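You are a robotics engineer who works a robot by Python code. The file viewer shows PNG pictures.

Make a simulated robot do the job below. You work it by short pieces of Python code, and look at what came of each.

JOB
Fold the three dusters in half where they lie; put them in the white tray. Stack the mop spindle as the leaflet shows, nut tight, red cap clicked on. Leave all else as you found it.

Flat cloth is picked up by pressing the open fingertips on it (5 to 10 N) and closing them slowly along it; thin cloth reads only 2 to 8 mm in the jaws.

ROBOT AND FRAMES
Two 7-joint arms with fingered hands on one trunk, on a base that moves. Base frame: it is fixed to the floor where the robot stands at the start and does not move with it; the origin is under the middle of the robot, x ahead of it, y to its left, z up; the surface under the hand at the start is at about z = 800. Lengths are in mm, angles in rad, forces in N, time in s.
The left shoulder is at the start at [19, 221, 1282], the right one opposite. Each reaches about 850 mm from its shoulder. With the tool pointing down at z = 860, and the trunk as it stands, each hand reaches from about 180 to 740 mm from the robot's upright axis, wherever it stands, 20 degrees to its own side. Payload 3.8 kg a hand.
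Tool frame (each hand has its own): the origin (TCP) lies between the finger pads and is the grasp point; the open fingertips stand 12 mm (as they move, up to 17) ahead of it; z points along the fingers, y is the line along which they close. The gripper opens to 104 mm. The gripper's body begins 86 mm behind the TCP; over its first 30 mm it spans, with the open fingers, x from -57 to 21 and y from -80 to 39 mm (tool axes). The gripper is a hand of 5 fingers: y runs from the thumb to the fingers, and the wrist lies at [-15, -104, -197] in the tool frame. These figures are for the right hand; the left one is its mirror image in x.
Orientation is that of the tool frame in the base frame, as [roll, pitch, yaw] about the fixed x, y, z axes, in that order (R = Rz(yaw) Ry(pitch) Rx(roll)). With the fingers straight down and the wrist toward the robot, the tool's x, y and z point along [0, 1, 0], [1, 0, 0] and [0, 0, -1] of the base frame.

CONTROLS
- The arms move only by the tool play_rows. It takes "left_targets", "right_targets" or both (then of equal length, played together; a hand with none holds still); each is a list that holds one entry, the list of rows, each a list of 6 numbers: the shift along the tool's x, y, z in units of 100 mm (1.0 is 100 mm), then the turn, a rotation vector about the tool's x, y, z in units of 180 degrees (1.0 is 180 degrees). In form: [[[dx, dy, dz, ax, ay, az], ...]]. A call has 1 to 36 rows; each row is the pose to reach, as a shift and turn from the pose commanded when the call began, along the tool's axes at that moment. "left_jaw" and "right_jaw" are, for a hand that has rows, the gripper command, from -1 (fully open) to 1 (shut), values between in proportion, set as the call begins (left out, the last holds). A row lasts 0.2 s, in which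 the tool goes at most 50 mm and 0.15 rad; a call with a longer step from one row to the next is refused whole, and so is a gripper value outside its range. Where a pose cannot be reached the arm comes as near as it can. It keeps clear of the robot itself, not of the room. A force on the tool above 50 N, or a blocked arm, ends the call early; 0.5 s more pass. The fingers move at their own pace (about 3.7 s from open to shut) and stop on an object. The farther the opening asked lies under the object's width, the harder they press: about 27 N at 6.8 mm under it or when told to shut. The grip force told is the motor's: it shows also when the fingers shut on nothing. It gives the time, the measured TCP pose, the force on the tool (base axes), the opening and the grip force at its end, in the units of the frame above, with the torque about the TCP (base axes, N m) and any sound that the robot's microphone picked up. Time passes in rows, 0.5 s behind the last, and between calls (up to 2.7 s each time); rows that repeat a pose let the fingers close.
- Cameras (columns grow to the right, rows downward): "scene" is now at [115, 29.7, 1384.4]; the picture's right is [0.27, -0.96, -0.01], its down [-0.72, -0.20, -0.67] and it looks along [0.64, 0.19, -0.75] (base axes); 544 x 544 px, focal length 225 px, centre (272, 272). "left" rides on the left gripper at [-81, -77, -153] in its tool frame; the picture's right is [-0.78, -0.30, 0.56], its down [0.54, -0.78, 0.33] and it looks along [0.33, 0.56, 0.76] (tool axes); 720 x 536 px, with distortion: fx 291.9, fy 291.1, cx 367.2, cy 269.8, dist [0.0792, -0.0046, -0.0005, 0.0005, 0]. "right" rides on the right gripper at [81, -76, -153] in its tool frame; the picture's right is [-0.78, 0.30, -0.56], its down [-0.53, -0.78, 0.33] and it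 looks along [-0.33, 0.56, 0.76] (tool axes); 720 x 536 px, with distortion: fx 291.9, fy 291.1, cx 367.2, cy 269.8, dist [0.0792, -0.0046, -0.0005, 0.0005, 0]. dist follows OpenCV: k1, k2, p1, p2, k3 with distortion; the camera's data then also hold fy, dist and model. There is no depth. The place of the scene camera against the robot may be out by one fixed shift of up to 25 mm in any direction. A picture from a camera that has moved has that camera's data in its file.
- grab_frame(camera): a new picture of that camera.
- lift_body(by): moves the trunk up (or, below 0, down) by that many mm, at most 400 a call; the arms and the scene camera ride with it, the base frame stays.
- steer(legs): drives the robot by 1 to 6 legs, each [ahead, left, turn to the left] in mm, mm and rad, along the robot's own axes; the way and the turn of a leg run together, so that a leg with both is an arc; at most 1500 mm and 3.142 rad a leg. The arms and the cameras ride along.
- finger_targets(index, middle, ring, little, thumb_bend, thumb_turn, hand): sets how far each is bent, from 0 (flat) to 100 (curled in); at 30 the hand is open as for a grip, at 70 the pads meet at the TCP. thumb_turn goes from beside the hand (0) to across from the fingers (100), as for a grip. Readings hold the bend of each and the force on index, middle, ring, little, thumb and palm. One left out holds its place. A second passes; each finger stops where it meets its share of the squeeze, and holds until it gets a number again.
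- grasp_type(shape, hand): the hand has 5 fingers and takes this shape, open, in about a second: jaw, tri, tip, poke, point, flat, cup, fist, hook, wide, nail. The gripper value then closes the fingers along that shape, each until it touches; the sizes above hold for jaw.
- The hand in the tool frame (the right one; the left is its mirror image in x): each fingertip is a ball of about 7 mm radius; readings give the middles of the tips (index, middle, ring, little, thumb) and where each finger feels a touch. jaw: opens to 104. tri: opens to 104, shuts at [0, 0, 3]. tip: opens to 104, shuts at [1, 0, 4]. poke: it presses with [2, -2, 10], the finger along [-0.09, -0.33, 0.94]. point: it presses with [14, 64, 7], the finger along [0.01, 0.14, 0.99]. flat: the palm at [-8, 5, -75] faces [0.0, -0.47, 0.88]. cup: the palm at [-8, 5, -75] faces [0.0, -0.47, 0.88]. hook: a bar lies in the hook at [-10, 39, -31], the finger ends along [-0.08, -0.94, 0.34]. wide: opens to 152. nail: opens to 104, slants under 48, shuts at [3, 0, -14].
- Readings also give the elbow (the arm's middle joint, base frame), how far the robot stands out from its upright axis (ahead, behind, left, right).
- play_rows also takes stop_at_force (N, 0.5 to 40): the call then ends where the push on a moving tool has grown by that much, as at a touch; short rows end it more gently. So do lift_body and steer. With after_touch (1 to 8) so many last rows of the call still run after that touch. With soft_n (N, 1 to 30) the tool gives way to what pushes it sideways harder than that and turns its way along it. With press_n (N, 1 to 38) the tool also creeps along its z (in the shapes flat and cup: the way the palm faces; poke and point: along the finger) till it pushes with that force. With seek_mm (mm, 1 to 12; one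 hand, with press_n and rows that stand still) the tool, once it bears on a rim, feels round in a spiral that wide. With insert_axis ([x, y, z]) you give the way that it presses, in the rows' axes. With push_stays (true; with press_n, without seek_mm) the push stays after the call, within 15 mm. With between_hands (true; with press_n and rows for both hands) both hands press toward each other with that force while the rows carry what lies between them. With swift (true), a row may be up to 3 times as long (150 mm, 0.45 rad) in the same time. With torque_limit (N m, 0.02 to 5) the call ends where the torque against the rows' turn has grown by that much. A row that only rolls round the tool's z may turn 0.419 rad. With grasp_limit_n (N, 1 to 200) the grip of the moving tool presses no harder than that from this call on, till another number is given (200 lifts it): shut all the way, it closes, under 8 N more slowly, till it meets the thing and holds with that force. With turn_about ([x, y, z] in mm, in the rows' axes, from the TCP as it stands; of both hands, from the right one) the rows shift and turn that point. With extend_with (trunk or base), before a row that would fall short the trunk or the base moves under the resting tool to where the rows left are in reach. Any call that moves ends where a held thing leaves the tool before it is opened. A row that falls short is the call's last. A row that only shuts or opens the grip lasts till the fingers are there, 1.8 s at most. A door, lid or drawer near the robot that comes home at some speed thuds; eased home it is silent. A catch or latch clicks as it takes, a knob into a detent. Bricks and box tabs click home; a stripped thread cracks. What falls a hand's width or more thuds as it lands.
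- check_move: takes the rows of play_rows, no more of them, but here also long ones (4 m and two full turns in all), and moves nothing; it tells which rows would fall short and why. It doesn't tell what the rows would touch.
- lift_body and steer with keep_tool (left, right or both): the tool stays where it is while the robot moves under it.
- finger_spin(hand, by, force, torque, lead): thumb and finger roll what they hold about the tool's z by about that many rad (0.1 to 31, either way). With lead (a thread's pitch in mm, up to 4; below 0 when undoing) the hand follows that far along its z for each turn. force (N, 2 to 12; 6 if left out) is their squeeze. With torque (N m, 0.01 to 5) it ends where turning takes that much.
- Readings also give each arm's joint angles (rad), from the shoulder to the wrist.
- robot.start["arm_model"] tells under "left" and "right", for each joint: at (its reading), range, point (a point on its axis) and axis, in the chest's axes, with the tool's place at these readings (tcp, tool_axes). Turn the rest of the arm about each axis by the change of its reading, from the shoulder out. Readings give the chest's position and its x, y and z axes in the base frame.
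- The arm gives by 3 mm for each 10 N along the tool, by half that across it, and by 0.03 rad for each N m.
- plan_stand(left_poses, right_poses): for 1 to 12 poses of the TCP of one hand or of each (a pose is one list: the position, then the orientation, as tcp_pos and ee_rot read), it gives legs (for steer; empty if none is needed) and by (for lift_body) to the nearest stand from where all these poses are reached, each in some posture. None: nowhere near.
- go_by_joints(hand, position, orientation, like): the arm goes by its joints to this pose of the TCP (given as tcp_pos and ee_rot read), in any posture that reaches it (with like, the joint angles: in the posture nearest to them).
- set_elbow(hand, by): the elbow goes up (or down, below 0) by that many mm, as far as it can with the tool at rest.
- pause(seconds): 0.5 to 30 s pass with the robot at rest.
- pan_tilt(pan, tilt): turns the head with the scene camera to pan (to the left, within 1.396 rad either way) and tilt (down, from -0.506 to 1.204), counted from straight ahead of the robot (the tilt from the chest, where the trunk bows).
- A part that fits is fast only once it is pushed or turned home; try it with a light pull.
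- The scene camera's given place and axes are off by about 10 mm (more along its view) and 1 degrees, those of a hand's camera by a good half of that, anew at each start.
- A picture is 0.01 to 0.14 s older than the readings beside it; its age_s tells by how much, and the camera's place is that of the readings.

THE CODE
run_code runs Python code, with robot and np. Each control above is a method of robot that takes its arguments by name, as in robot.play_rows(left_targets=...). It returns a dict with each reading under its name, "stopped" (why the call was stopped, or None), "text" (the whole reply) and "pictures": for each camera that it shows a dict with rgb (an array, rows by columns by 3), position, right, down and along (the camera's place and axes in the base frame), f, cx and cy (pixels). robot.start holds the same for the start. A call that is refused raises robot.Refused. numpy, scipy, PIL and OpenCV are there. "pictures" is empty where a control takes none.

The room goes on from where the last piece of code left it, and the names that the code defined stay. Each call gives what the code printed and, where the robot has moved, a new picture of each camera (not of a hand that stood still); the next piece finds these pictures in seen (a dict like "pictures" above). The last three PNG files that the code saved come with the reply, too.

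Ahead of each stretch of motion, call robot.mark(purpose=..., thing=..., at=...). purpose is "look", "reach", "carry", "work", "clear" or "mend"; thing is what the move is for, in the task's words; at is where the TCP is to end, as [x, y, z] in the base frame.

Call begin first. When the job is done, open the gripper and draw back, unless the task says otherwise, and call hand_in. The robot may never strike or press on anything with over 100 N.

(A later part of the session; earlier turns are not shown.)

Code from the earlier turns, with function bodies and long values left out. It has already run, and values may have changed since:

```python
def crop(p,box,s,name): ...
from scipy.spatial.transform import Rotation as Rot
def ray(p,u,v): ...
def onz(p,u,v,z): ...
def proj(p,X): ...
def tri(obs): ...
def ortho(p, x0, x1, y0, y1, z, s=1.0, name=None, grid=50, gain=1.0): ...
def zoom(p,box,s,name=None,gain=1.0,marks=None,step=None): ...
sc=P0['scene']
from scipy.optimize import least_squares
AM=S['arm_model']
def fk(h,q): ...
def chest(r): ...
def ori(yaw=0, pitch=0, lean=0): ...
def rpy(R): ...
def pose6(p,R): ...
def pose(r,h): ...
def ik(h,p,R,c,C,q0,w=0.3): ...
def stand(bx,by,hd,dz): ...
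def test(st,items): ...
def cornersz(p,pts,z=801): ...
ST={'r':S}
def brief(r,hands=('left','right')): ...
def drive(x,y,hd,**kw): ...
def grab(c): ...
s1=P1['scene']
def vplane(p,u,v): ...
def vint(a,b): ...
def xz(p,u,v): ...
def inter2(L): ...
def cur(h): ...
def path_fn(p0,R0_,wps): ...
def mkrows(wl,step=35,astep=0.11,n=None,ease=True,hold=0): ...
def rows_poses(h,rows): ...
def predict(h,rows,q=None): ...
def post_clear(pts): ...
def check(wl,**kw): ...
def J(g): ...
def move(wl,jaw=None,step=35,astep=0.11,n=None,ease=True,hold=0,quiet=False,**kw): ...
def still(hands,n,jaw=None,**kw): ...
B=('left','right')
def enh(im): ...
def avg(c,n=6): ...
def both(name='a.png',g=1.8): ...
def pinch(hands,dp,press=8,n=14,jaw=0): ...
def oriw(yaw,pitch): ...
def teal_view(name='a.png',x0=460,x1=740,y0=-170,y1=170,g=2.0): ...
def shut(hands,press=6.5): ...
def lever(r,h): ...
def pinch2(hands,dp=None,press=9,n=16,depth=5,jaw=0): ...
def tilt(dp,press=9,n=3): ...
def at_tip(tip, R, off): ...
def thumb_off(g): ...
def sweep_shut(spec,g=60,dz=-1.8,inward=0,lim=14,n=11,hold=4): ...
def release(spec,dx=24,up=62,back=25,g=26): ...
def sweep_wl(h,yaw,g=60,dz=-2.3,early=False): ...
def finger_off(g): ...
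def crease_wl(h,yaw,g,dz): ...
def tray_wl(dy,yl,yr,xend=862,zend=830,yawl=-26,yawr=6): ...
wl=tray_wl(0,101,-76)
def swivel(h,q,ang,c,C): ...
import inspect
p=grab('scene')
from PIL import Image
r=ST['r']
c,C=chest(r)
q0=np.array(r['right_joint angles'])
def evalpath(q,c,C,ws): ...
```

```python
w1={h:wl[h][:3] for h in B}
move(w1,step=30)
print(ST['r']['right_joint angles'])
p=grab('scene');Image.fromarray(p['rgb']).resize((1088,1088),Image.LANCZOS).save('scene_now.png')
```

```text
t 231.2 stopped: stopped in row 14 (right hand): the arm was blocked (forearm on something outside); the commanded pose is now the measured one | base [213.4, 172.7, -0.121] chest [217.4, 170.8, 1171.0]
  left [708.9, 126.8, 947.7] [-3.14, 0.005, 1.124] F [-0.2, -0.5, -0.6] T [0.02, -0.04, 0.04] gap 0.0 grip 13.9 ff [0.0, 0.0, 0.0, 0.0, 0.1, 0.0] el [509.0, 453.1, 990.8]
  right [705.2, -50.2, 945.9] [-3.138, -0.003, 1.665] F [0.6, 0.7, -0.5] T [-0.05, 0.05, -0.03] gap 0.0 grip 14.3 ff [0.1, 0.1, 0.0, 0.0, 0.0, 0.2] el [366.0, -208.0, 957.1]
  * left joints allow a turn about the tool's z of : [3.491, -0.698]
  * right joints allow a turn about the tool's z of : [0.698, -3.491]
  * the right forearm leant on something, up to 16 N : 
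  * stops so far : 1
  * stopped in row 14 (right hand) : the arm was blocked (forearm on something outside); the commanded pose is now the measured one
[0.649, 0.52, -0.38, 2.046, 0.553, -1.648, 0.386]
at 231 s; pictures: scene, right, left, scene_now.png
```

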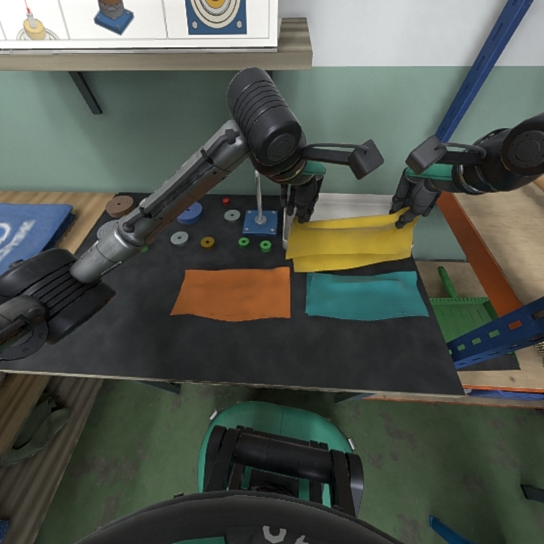

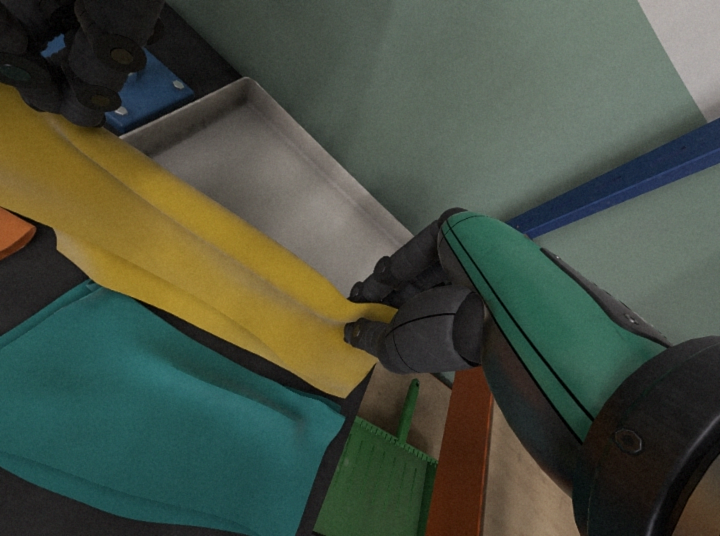

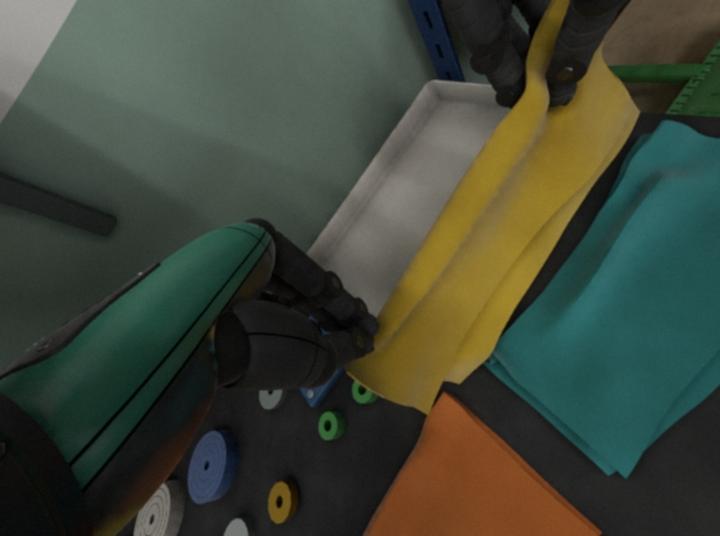

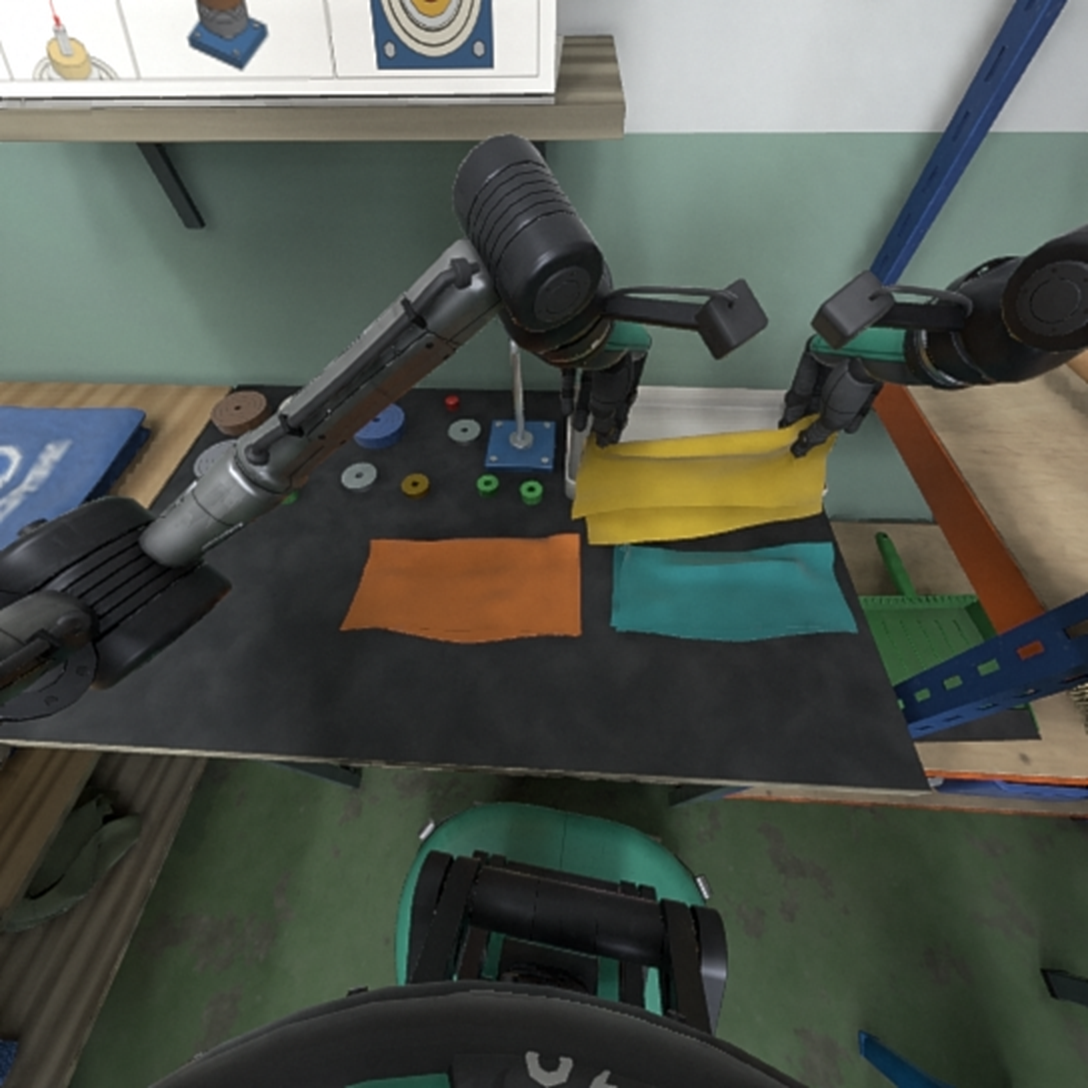

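```python
r=ST['r'];c,C=chest(r)
print(r['text'])
for h in B: print(h,'home',AM[h]['at'],AM[h]['range'])
def jac(h,q):
    p,R,_=fk(h,q);Jm=[]
    for i in range(7):
        d=np.zeros(7);d[i]=1e-5;p2,R2,_=fk(h,q+d);Jm.append(np.r_[(p2-p)/1e-5/200,Rot.from_matrix(R2@R.T).as_rotvec()/1e-5])
    return np.array(Jm).T
def nullv(h,q):
    n=np.linalg.svd(jac(h,q))[2][-1];return n*np.sign(n[1]+1e-9)
D=[('right',[0.737,-0.045,-0.82,1.932,0.033,-1.861,0.668]),('right',r['right_joint angles']),('left',[0.447,1.115,-0.248,2.232,0.969,-1.347,0.503]),('left',r['left_joint angles'])]
for h,q in D:
    q=np.array(q);n=nullv(h,q);rg=np.array(AM[h]['range']);mid=rg.mean(1);w=(rg[:,1]-rg[:,0])
    print(h,q,'n',n.round(2),'home',(n@(q-AM[h]['at'])).round(2),'mid',(n@(q-mid)).round(2),'midw',(n@((q-mid)/w**2*20)).round(2))
q=np.array(r['right_joint angles']);pts=fk('right',q)[2]@C.T+c;print(pts.round(),post_clear(pts))
```

```text
time: 231.2
left_tcp_pos: [708.9, 126.8, 947.7]
left_ee_rot: [-3.14, 0.005, 1.124]
left_wrist_force: [-0.2, -0.5, -0.6]
left_ft_torque: [0.02, -0.04, 0.04]
left_finger_gap: 0.0
left_finger_force: 13.9
left_shape: jaw
left_bend: [70.0, 70.0, 72.0, 72.0, 70.0, 100.0]
left_finger forces: [0.0, 0.0, 0.0, 0.0, 0.1, 0.0]
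left_fingertips: [[-6.4, 2.6, 3.5], [12.7, 3.9, 6.5], [28.0, -0.5, -0.1], [42.3, 1.2, -11.9], [1.0, -5.0, 2.4]]
left_joint angles: [0.935, 0.408, -0.829, 1.97, 0.548, -1.623, 0.674]
left_elbow: [509.0, 453.1, 990.8]
right_tcp_pos: [705.2, -50.2, 945.9]
right_ee_rot: [-3.138, -0.003, 1.665]
right_wrist_force: [0.6, 0.7, -0.5]
right_ft_torque: [-0.05, 0.05, -0.03]
right_finger_gap: 0.0
right_finger_force: 14.3
right_shape: jaw
right_bend: [68.0, 70.0, 72.0, 72.0, 70.0, 100.0]
right_finger forces: [0.1, 0.1, 0.0, 0.0, 0.0, 0.2]
right_fingertips: [[9.2, 5.2, 4.7], [-10.3, 4.6, 4.9], [-26.2, 0.1, 0.0], [-43.4, 2.7, -11.9], [-0.1, -6.2, 3.2]]
right_joint angles: [0.649, 0.52, -0.38, 2.046, 0.553, -1.648, 0.386]
right_elbow: [366.0, -208.0, 957.1]
left joints allow a turn about the tool's z of: [3.491, -0.698]
right joints allow a turn about the tool's z of: [0.698, -3.491]
the right forearm leant on something, up to 16 N
trunk travel left (down, up): [-243.0, 213.0]
robot x, y, heading: [213.4, 172.7, -0.121]
stands out: [560.0, 370.0, 390.0, 430.0]
chest position: [217.4, 170.8, 1171.0]
chest axes: [[0.9852, -0.1219, -0.1204], [0.1227, 0.9924, -0.0005], [0.1195, -0.0143, 0.9927]]
head pan, tilt: [0.152, 0.85]
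stops so far: 1
stopped in row 14 (right hand): the arm was blocked (forearm on something outside); the commanded pose is now the measured one
left home [-0.50964, 0.41521, 0.54262, 2.4939, 0.67178, -1.41058, 0.03421] [[-1.15192, 2.96706], [-0.40143, 2.56563], [-2.56563, 2.56563], [0.03491, 2.51327], [-2.86234, 2.86234], [-2.00713, 2.00713], [-3.00197, 3.00197]]
right home [1.09485, 0.35517, -1.30865, 1.31615, 0.55205, -1.15349, 1.05086] [[-1.15192, 2.96706], [-0.40143, 2.56563], [-2.56563, 2.56563], [0.03491, 2.51327], [-2.86234, 2.86234], [-2.00713, 2.00713], [-3.00197, 3.00197]]
right [ 0.74 -0.04 -0.82  1.93  0.03 -1.86  0.67] n [ 0.41  0.38 -0.31 -0.    0.56  0.02  0.53] home -0.95 mid 0.09 midw -0.7
right [ 0.65  0.52 -0.38  2.05  0.55 -1.65  0.39] n [ 0.25  0.55 -0.42 -0.    0.42  0.28  0.45] home -0.85 mid -0.26 midw -0.98
left [ 0.45  1.11 -0.25  2.23  0.97 -1.35  0.5 ] n [ 0.32  0.56 -0.5  -0.    0.25  0.43  0.3 ] home 1.33 mid -0.18 midw -0.52
left [ 0.94  0.41 -0.83  1.97  0.55 -1.62  0.67] n [ 0.45  0.38 -0.49 -0.    0.41  0.26  0.43] home 1.48 mid 0.25 midw -0.48
[[ 238.   15. 1166.]
 [ 229.  -54. 1167.]
 [ 262. -101. 1101.]
 [ 366. -207.  957.]
 [ 457. -173. 1006.]
 [ 603.  -75. 1144.]
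 [ 636.  -72. 1100.]] 41.14958485333644
at 231 s; pictures: none, as the robot has not moved
```

```python
def ikmid(h,p,R,c,C,q0,extra=0.0):
    rg=np.array(AM[h]['range']);mid=rg.mean(1);pl=C.T@(np.array(p,float)-c);Rl=C.T@R
    def f(q):
        pp,RR,_=fk(h,q)
        return np.r_[pp-pl,200*Rot.from_matrix(RR@Rl.T).as_rotvec(),1.0*(q-mid)]
    s=least_squares(f,np.clip(q0,rg[:,0]+.02,rg[:,1]-.02),bounds=(rg[:,0]+.01,rg[:,1]-.01),xtol=1e-10,ftol=1e-10)
    q=s.x
    if extra: q,_=swivel(h,q,extra*(-1 if h=='right' else 1),c,C)
    return q,np.linalg.norm(s.fun[:6]),fk(h,q)[2]@C.T+c
def chest_at(bx,by,hd,dz=0):
    r=ST['r'];c,C=chest(r);b=r['robot x, y, heading'];Rz=Rot.from_euler('z',hd-b[2]).as_matrix()
    return Rz@(c-[b[0],b[1],0])+[bx,by,dz],Rz@C
for by,hd in ((173,-.12),(240,-.12),(280,-.12),(310,-.12),(280,0),(300,-.2)):
    c2,C2=chest_at(213,by,hd);print('by',by,hd)
    for h in B:
        q=np.array(r[h+'_joint angles']);o=[]
        for p,R in wl[h][1:]:
            q,e,pts=ikmid(h,p,R,c2,C2,q);q2,e2,pts2=ikmid(h,p,R,c2,C2,q,12)
            o.append((round(e,1),pts[3].round().tolist(),round(post_clear(pts)),round(post_clear(pts2)),round(q[3],2)))
        print('  ',h,o if h=='right' else [(x[0],x[1],x[4]) for x in o[::3]])
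```

```text
by 173 -0.12
   left [(np.float64(0.0), [491.0, 395.0, 959.0], np.float64(1.86)), (np.float64(0.0), [497.0, 344.0, 969.0], np.float64(1.17))]
   right [(np.float64(0.0), [362.0, -254.0, 999.0], 8, 0, np.float64(1.96)), (np.float64(0.0), [388.0, -220.0, 985.0], 8, 0, np.float64(1.75)), (np.float64(0.0), [408.0, -184.0, 974.0], 24, 2, np.float64(1.5)), (np.float64(0.0), [427.0, -148.0, 972.0], 48, 26, np.float64(1.22))]
by 240 -0.12
   left [(np.float64(0.0), [487.0, 396.0, 963.0], np.float64(1.68)), (np.float64(0.0), [499.0, 352.0, 994.0], np.float64(0.93))]
   right [(np.float64(0.0), [335.0, -218.0, 1020.0], 29, 19, np.float64(1.91)), (np.float64(0.0), [369.0, -183.0, 1000.0], 35, 20, np.float64(1.69)), (np.float64(0.0), [397.0, -145.0, 985.0], 55, 35, np.float64(1.44)), (np.float64(0.0), [423.0, -107.0, 981.0], 82, 62, np.float64(1.15))]
by 280 -0.12
   left [(np.float64(0.0), [482.0, 400.0, 972.0], np.float64(1.55)), (np.float64(0.0), [500.0, 357.0, 1023.0], np.float64(0.71))]
   right [(np.float64(0.0), [321.0, -190.0, 1031.0], 45, 36, np.float64(1.85)), (np.float64(0.0), [360.0, -155.0, 1007.0], 54, 39, np.float64(1.63)), (np.float64(0.0), [393.0, -116.0, 992.0], 76, 58, np.float64(1.38)), (np.float64(0.0), [423.0, -77.0, 989.0], 102, 88, np.float64(1.08))]
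by 310 -0.12
   left [(np.float64(0.0), [478.0, 403.0, 982.0], np.float64(1.44)), (np.float64(0.1), [512.0, 367.0, 1068.0], np.float64(0.42))]
   right [(np.float64(0.0), [313.0, -166.0, 1037.0], 57, 49, np.float64(1.8)), (np.float64(0.0), [355.0, -132.0, 1012.0], 69, 55, np.float64(1.58)), (np.float64(0.0), [392.0, -92.0, 997.0], 91, 76, np.float64(1.32)), (np.float64(0.0), [425.0, -52.0, 995.0], 117, 104, np.float64(1.01))]
by 280 0
   left [(np.float64(0.0), [463.0, 395.0, 985.0], np.float64(1.43)), (np.float64(4.2), [505.0, 360.0, 1094.0], np.float64(0.34))]
   right [(np.float64(0.0), [316.0, -218.0, 1084.0], 32, 28, np.float64(1.95)), (np.float64(0.0), [359.0, -182.0, 1031.0], 37, 26, np.float64(1.75)), (np.float64(0.0), [393.0, -142.0, 1001.0], 57, 40, np.float64(1.51)), (np.float64(0.0), [422.0, -103.0, 985.0], 85, 66, np.float64(1.25))]
by 300 -0.2
   left [(np.float64(0.0), [492.0, 404.0, 970.0], np.float64(1.56)), (np.float64(0.0), [510.0, 369.0, 1014.0], np.float64(0.78))]
   right [(np.float64(0.0), [317.0, -157.0, 1019.0], 61, 50, np.float64(1.74)), (np.float64(0.0), [357.0, -123.0, 1004.0], 74, 59, np.float64(1.51)), (np.float64(0.0), [392.0, -83.0, 996.0], 96, 82, np.float64(1.24)), (np.float64(0.0), [426.0, -42.0, 1004.0], 123, 111, np.float64(0.9))]
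at 231 s; pictures: none, as the robot has not moved
```

```python
robot.mark(purpose="mend",thing="yellow duster",at=[705,-50,946])
brief(robot.set_elbow(hand='right',by=-38),('right',))
r=ST['r'];c,C=chest(r);print('clear',post_clear(fk('right',np.array(r['right_joint angles']))[2]@C.T+c))
r=drive(213,300,-0.2,keep_tool='both')
c,C=chest(r);print(r['right_joint angles'],'clear',post_clear(fk('right',np.array(r['right_joint angles']))[2]@C.T+c))
```

```text
t 232.3 stopped: None | base [213.4, 172.7, -0.12] chest [217.8, 170.5, 1170.5]
  right [705.5, -49.3, 945.0] [-3.14, -0.007, 1.667] F [0.4, 0.7, -0.4] T [-0.06, 0.03, -0.04] gap 0.0 grip 13.6 ff [0.1, 0.0, 0.0, 0.0, 0.0, 0.0] el [368.0, -144.0, 922.8]
  * the right forearm leant on something, up to 6 N : 
  * stops so far : 1
clear 74.99565789642173
t 235.8 stopped: None | base [212.4, 294.4, -0.203] chest [217.3, 296.4, 1170.8]
  left [709.4, 125.6, 947.4] [3.142, 0.004, 1.126] F [0.0, 0.0, -0.1] T [0.0, 0.02, 0.0] gap 0.0 grip 14.3 ff [0.0, 0.0, 0.1, 0.0, 0.0, 0.0] el [542.1, 471.0, 1003.9]
  right [705.2, -50.8, 944.9] [3.14, -0.007, 1.667] F [0.4, 0.9, -0.2] T [-0.09, 0.04, -0.05] gap 0.0 grip 13.2 ff [0.0, 0.0, 0.0, 0.1, 0.1, 0.0] el [343.1, -61.1, 940.0]
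  * stops so far : 1
[0.616, 0.365, -0.042, 1.861, 0.541, -1.67, -0.075] clear 114.90101804718672
at 236 s; pictures: scene
```

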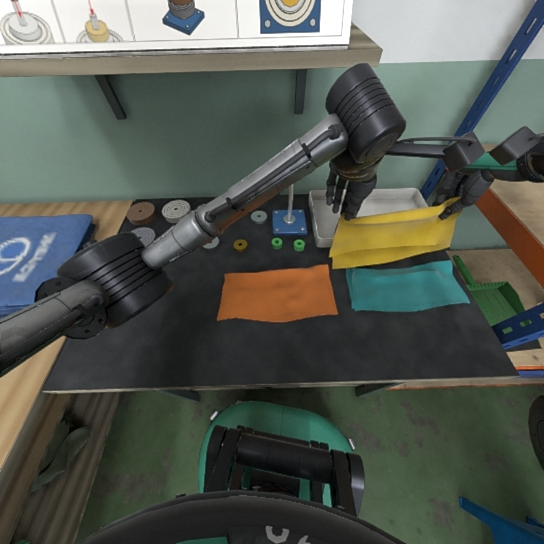

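```python
ps=grab('scene');pl=grab('left');pr=grab('right')
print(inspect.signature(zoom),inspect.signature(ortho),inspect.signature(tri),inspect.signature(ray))
zoom(ps,(290,160,490,320),5,'z_s.png')
Image.fromarray(np.clip(pl['rgb']*1.3,0,255).astype('uint8')).resize((1080,804),Image.LANCZOS).save('z_l.png')
Image.fromarray(np.clip(pr['rgb']*1.3,0,255).astype('uint8')).resize((1080,804),Image.LANCZOS).save('z_r.png')
```

```text
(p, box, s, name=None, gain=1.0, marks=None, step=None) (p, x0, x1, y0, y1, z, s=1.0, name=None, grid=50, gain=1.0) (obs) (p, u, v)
at 236 s; pictures: z_s.png, z_l.png, z_r.png
```

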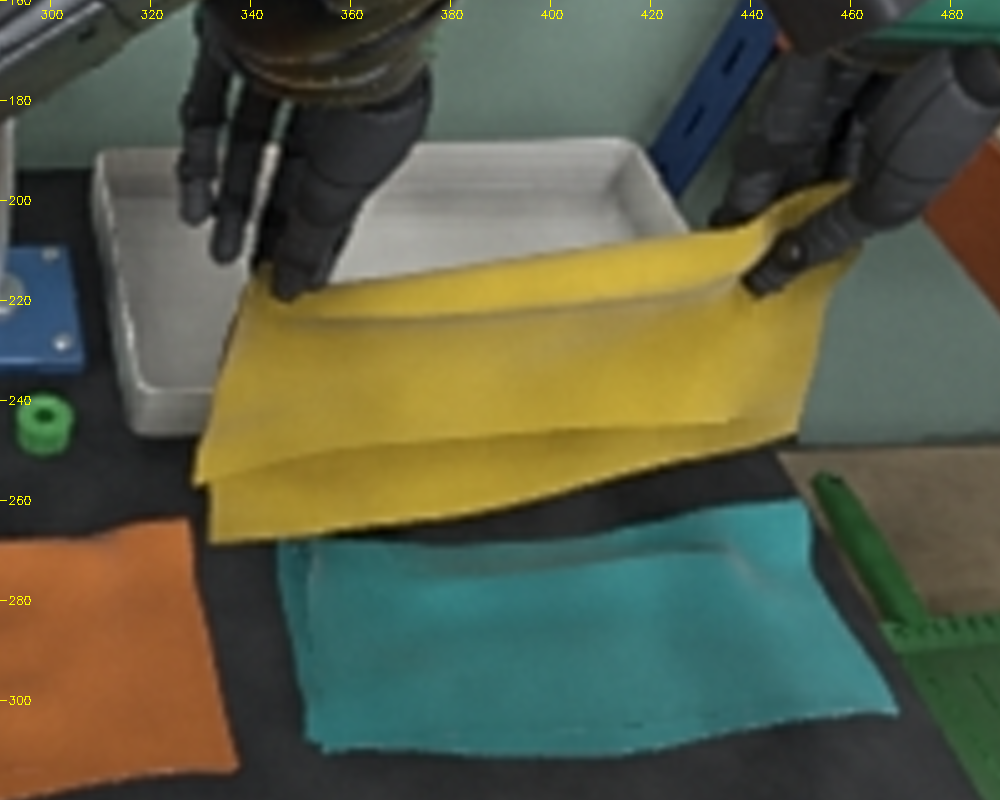

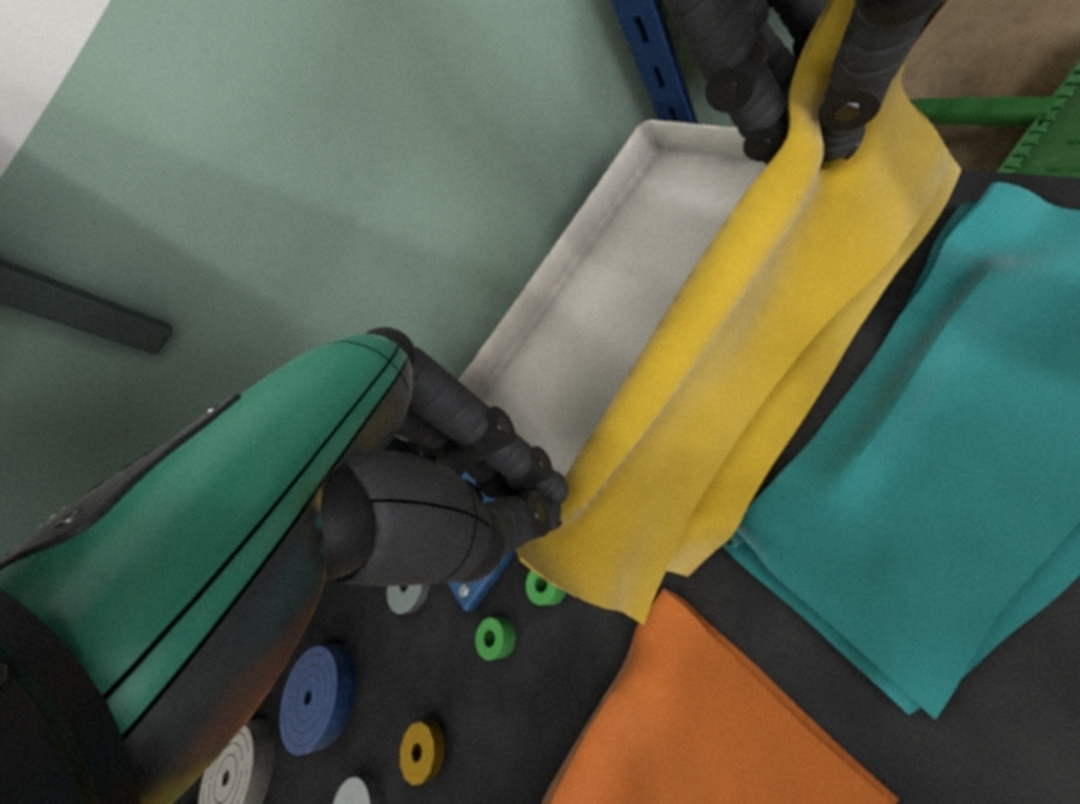

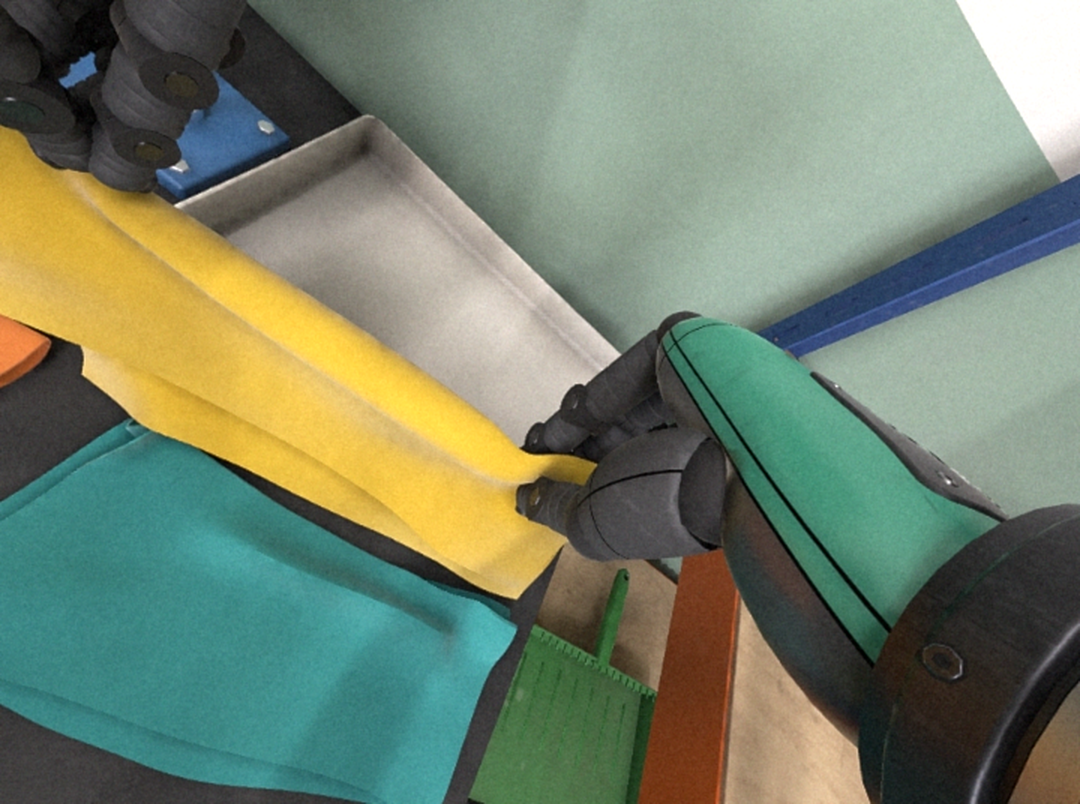

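```python
k=1/1.5
def S_(x,y,x0=290,y0=160,s=5): return (ps,x0+x/s,y0+y/s)
print('BL bottom',tri([S_(210,542),(pl,690*k,575*k),(pr,83*k,372*k)]))
print('BL top',tri([S_(195,483),(pl,643*k,622*k)]))
print('BR',tri([S_(797,432),(pl,960*k,170*k),(pr,516*k,598*k)]))
print('tray FL',tri([S_(98,152),(pr,367*k,116*k)]),'FR',tri([S_(632,140),(pl,645*k,121*k)]))
print('teal FR',tri([S_(806,500),(pl,995*k,183*k),(pr,514*k,628*k)]))
print(onz(*S_(98,152),834),onz(*S_(632,140),834),onz(*S_(130,395),834))
```

```text
BL bottom (array([677.73, 134.25, 809.44]), [9.5, 6.4, 3.8])
BL top (array([662.61, 155.22, 874.97]), [7.5, 7.5])
BR (array([ 676.35, -101.8 ,  870.04]), [17.5, 9.5, 8.3])
tray FL (array([910.39, 153.1 , 852.55]), [3.1, 3.1]) FR (array([734.93, -10.27, 986.08]), [7.5, 7.5])
teal FR (array([ 673.72, -134.23,  821.5 ]), [18.7, 10.3, 9.0])
[941.06 146.81 834.  ] [ 927.98 -172.99  834.  ] [744.15 159.59 834.  ]
at 236 s; pictures: none, as the robot has not moved
```

```python
wl={'left':[([755,111,937],oriw(-26,0)),([800,109,908],oriw(-26,0)),([845,108,872],oriw(-26,1)),([889,108,836],oriw(-26,3))],
    'right':[([745,-65,934],oriw(6,0)),([783,-66,903],oriw(6,-2)),([820,-66,867],oriw(6,-6)),([856,-65,829],oriw(6,-10))]}
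check(wl,step=25)
c,C=chest(ST['r']);q=np.array(ST['r']['right_joint angles'])
for p,R in wl['right']:
    q,e,pts=ikmid('right',p,R,c,C,q);print(e.round(1),pts[3].round(),post_clear(pts).round(),q.round(2))
```

```text
12 rows; every row is in reach
left fingertips at the last pose, as now bent (base frame): [[888.0, 102.0, 832.0], [898.0, 117.0, 831.0], [901.0, 133.0, 837.0], [907.0, 145.0, 850.0], [885.0, 111.0, 833.0]]
right fingertips at the last pose, as now bent (base frame): [[859.0, -56.0, 824.0], [860.0, -76.0, 824.0], [858.0, -92.0, 829.0], [864.0, -108.0, 840.0], [849.0, -66.0, 828.0]]
  left maxerr 0.0 q [ 1.25 -0.15 -0.92  0.57  0.45 -0.9   0.43] elbow [ 547.  385. 1061.] post 374
  right maxerr 0.0 q [ 1.21  0.14 -0.23  0.54  0.44 -1.17 -0.34] elbow [ 469.  -16. 1056.] post 108
0.0 [ 341. -141. 1010.] 70.0 [ 0.83  0.72 -0.45  1.66  0.86 -1.36  0.13]
0.0 [ 375. -106. 1000.] 87.0 [ 0.88  0.55 -0.44  1.43  0.75 -1.35  0.01]
0.0 [ 418.  -61. 1006.] 114.0 [ 0.98  0.35 -0.37  1.1   0.61 -1.32 -0.15]
0.0 [ 470.  -11. 1055.] 154.0 [ 1.2   0.12 -0.15  0.54  0.36 -1.18 -0.36]
at 236 s; pictures: scene
```

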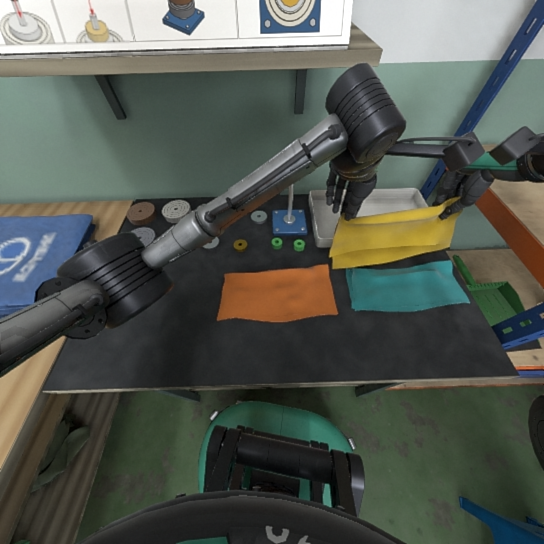

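```python
def moved_cam(p,b_from,b_to):
    Rz=Rot.from_euler('z',b_to[2]-b_from[2]).as_matrix();o=dict(p)
    o['position']=Rz@(np.array(p['position'])-[b_from[0],b_from[1],0])+[b_to[0],b_to[1],0]
    for k_ in ('right','down','along'): o[k_]=Rz@np.array(p[k_])
    return o
pA=moved_cam(ps,[212.4,294.4,-0.203],[213.4,172.7,-0.121]);print(pA['position'],pA['right'],pA['along'])
im1=zoom(ps,(280,0,400,130),7,'z_s.png')
for nm in ('sc','s1'):
    v=globals()[nm];v=v['scene'] if 'scene' in v else v
    print(nm,v['position'],v['along']);Image.fromarray(v['rgb']).resize((1088,1088),Image.LANCZOS).save('old_%s.png'%nm)
```

```text
[ 363.36  173.28 1255.5 ] [ 0.03 -1.   -0.02] [ 0.56  0.03 -0.82]
sc [ 115.    29.7 1384.4] [ 0.64  0.19 -0.75]
s1 [ 289.7  184.7 1380.8] [ 0.64 -0.03 -0.77]
at 236 s; pictures: z_s.png, old_sc.png, old_s1.png
```

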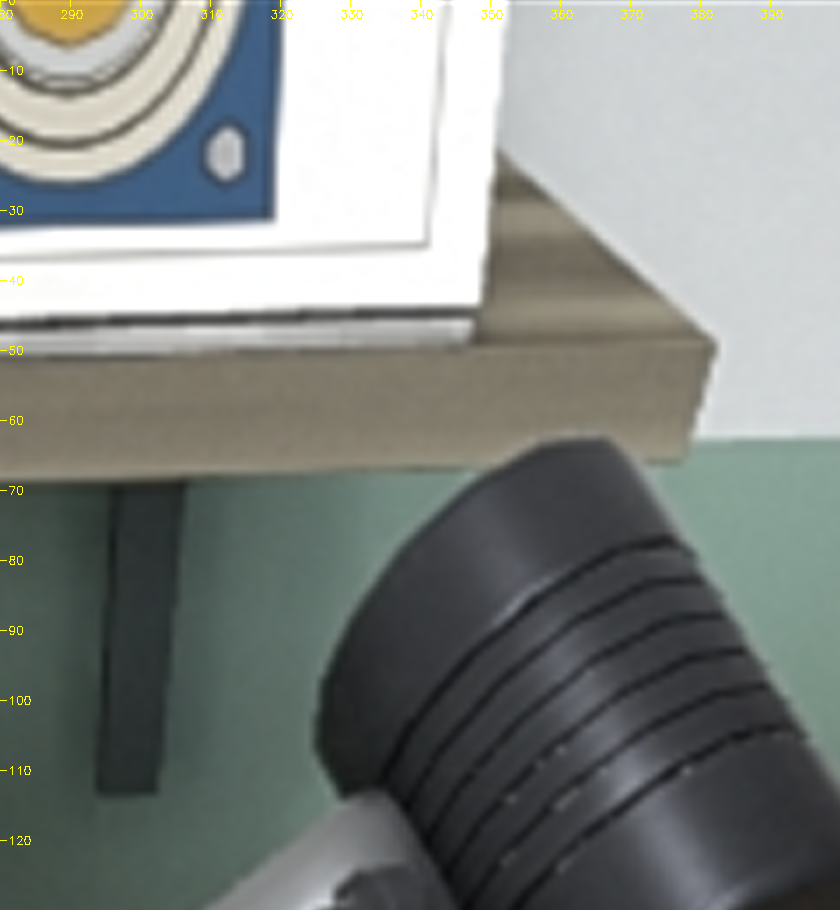

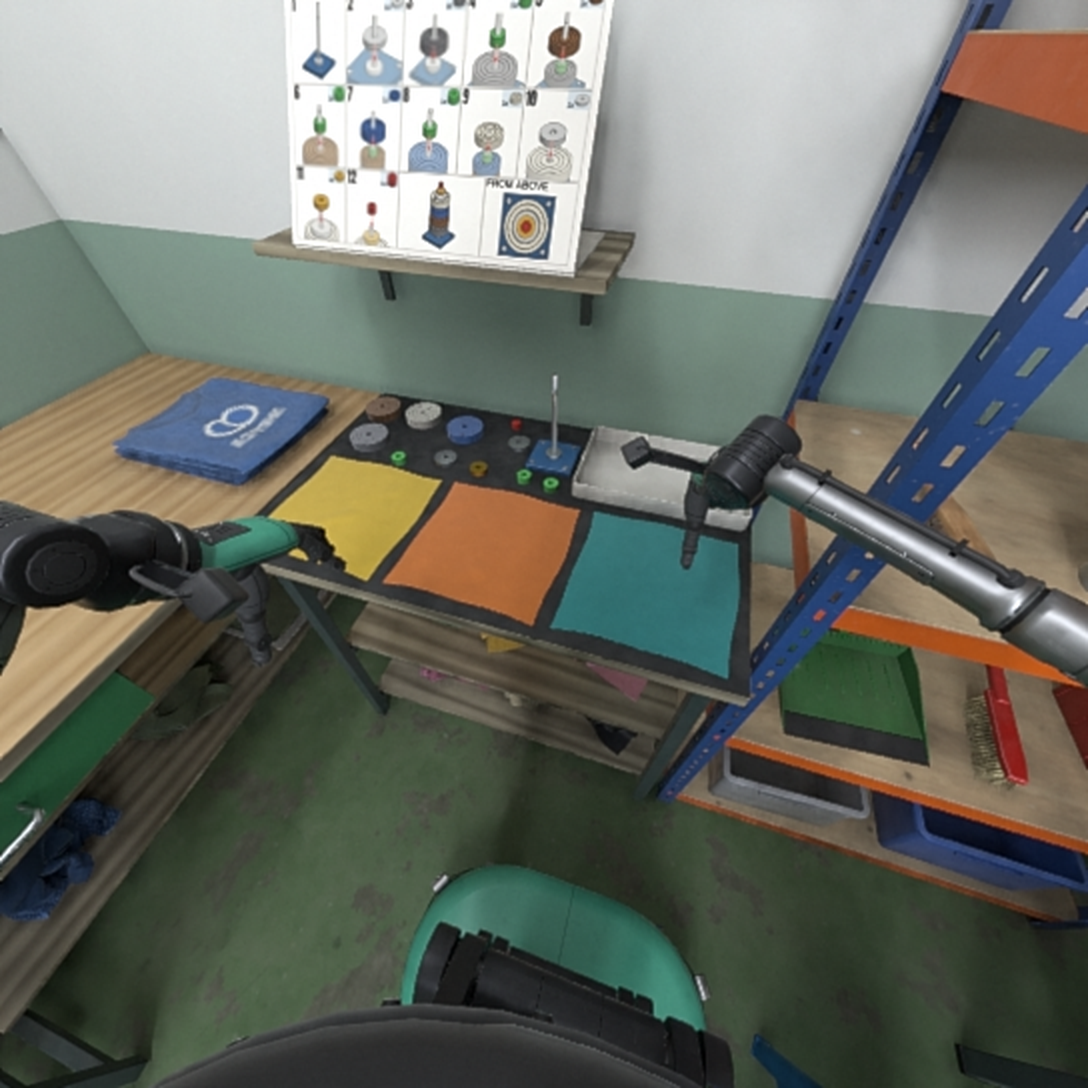

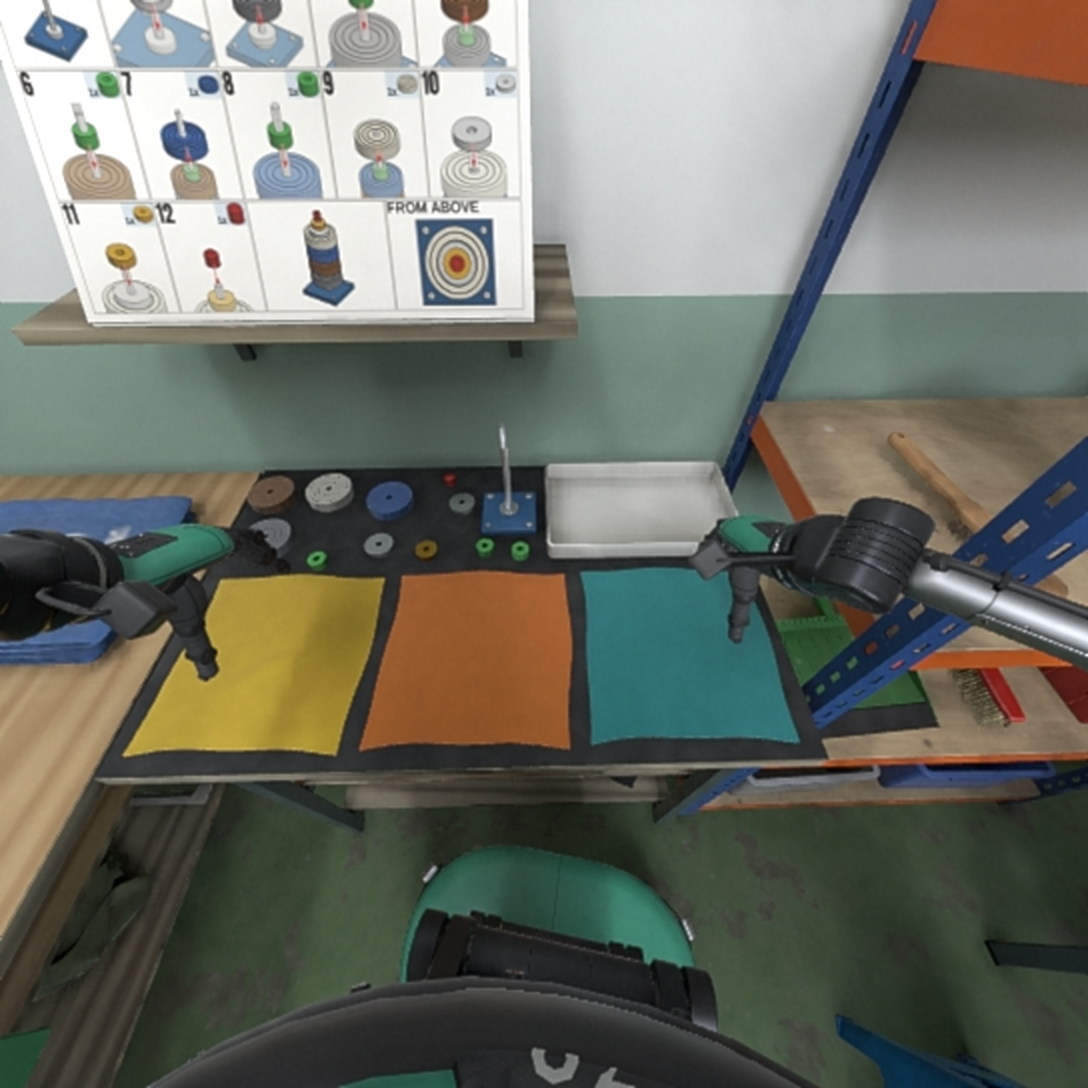

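```python
G=lambda v: v['scene'] if 'scene' in v else v
a,b=G(sc),G(s1)
print('shelf FR bottom',tri([(a,605/2-.25,294/2-.25),(b,577/2-.25,337/2-.25),(pA,623/2-.25,136/2-.25),(ps,378.5-.5,66-.5)]))
print('shelf FR top',tri([(a,608/2-.25,283/2-.25),(b,578/2-.25,323/2-.25),(pA,626/2-.25,103/2-.25),(ps,382.3-.5,49-.5)]))
print('shelf BR top',tri([(a,635/2-.25,235/2-.25),(b,566/2-.25,246/2-.25),(pA,615/2-.25,36/2-.25)]))
print('shelf FL bottom',tri([(a,257/2-.25,253/2-.25),(b,21/2-.25,345/2-.25)]))
print('bracket bottom',tri([(a,586/2-.25,325/2-.25),(b,516/2-.25,357/2-.25),(pA,536/2-.25,227/2-.25),(ps,298-.5,113.5-.5)]))
print('rod top',tri([(a,555/2-.25,377/2-.25),(b,502/2-.25,426/2-.25)]))
print('tray FL',tri([(a,594/2-.25,425/2-.25),(b,547/2-.25,465/2-.25),(ps,309.6-.5,190.4-.5)]))
print('green',tri([(a,551/2-.25,482/2-.25),(b,520/2-.25,548/2-.25),(pA,532/2-.25,488/2-.25),(ps,299-.5,243-.5)]))
```

```text
shelf FR bottom (array([ 736.29,  131.22, 1165.92]), [2.9, 0.5, 5.5, 2.6])
shelf FR top (array([ 739.88,  130.34, 1179.34]), [4.2, 1.4, 6.3, 2.0])
shelf BR top (array([ 961.61,  126.22, 1178.44]), [2.1, 2.4, 4.4])
shelf FL bottom (array([ 698.52,  620.82, 1190.1 ]), [3.4, 3.4])
bracket bottom (array([ 956.64,  198.16, 1033.33]), [4.4, 2.3, 7.1, 1.5])
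rod top (array([841.12, 221.1 , 987.44]), [0.3, 0.3])
tray FL (array([906.77, 154.38, 858.29]), [0.6, 3.1, 2.6])
green (array([741.92, 204.21, 828.56]), [3.5, 0.8, 4.0, 1.3])
at 236 s; pictures: none, as the robot has not moved
```

```python
robot.mark(purpose="carry",thing="yellow duster",at=[856,-65,829])
wl={'left':[([750,112,928],oriw(-26,0)),([797,109,894],oriw(-26,0)),([843,108,863],oriw(-26,1)),([889,108,836],oriw(-26,3))],
    'right':[([742,-64,925],oriw(6,0)),([781,-66,892],oriw(6,-2)),([819,-66,860],oriw(6,-6)),([856,-65,829],oriw(6,-10))]}
move(wl,step=22)
r=ST['r'];c,C=chest(r);print('clear',post_clear(fk('right',np.array(r['right_joint angles']))[2]@C.T+c))
ps=grab('scene');zoom(ps,(290,130,490,290),5,'z_s.png')
```

```text
t 238.9 stopped: None | base [212.4, 294.5, -0.203] chest [217.5, 296.3, 1170.6]
  left [888.9, 108.8, 836.3] [3.102, -0.024, 1.115] F [-0.3, 0.0, -0.2] T [0.0, -0.02, 0.0] gap 0.0 grip 13.4 ff [0.0, 0.0, 0.0, 0.0, 0.0, 0.0] el [553.0, 389.9, 1071.0]
  right [856.2, -64.5, 829.6] [-2.969, -0.019, 1.674] F [1.2, 0.9, -0.1] T [-0.13, 0.15, -0.02] gap 0.0 grip 13.7 ff [0.0, 0.0, 0.1, 0.0, 0.1, 0.1] el [468.9, -17.0, 1056.0]
  * left joints allow a turn about the tool's z of : [0.349, -0.349]
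  * right joints allow a turn about the tool's z of : [1.047, -0.175]
  * stops so far : 1
clear 151.4432832656959
at 239 s; pictures: scene, right, left, z_s.png
```

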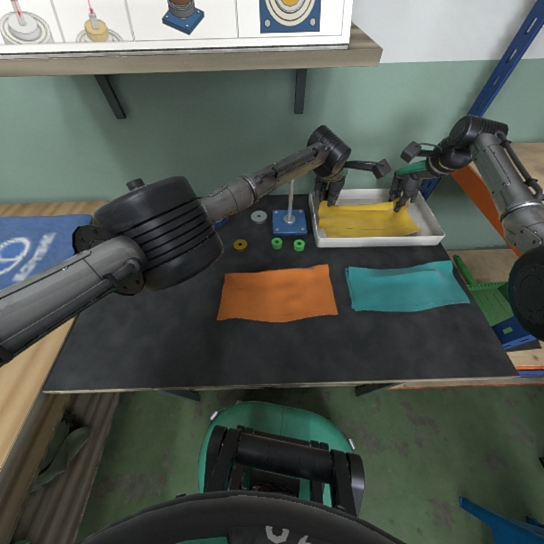

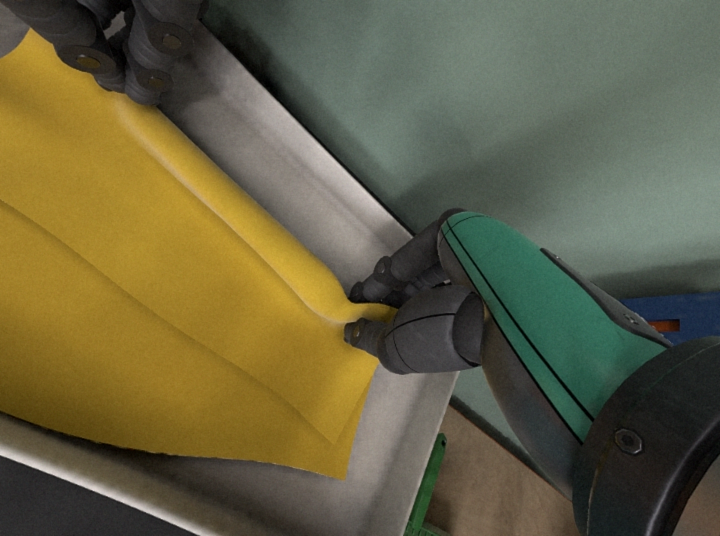

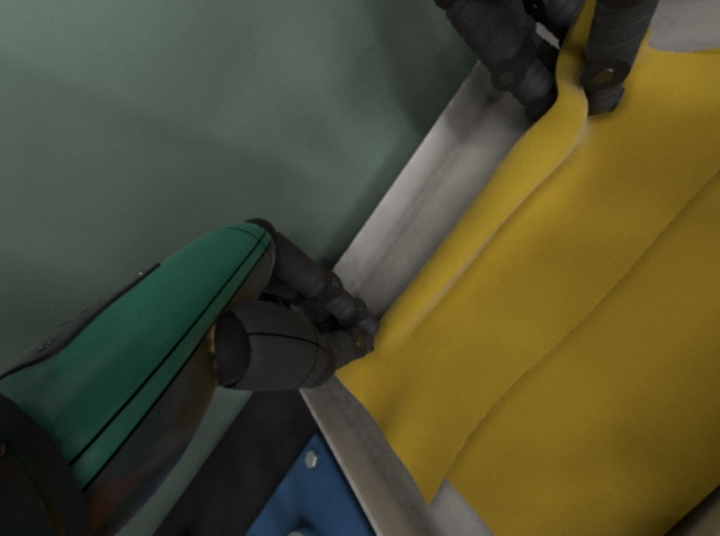

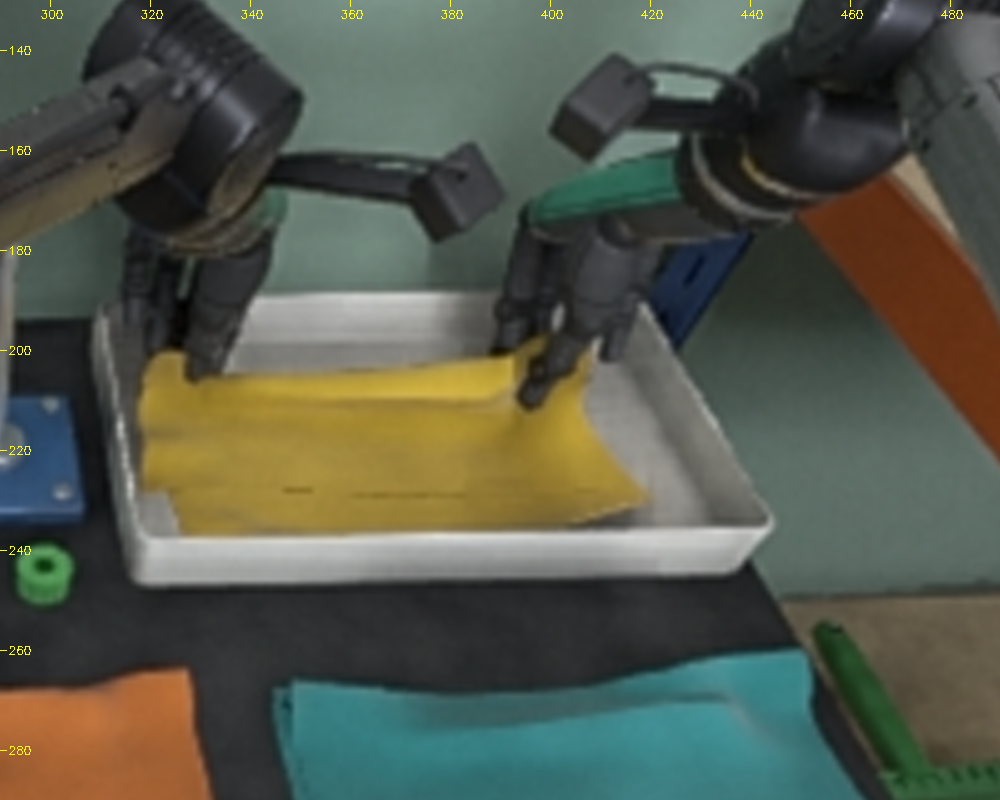

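```python
pl=seen['left'];pr=seen['right']
A_=ortho(pl,720,940,-150,170,806,3,'o_l.png',20,1.5);B_=ortho(pr,720,940,-150,170,806,3,'o_r.png',20,1.5)
for n_,o in (('topL corner',[(pl,430,503),(ps,290+145/5,130+490/5)]),):
    print(n_,onz(*o[0],806))
print('top R corner',onz(pr,334,443,806),'bot R corner',onz(pr,346,478,806))
```

```text
topL corner [813.26 161.01 806.  ]
top R corner [791.43 -92.99 806.  ] bot R corner [ 779.5  -110.61  806.  ]
at 239 s; pictures: o_l.png, o_r.png
```

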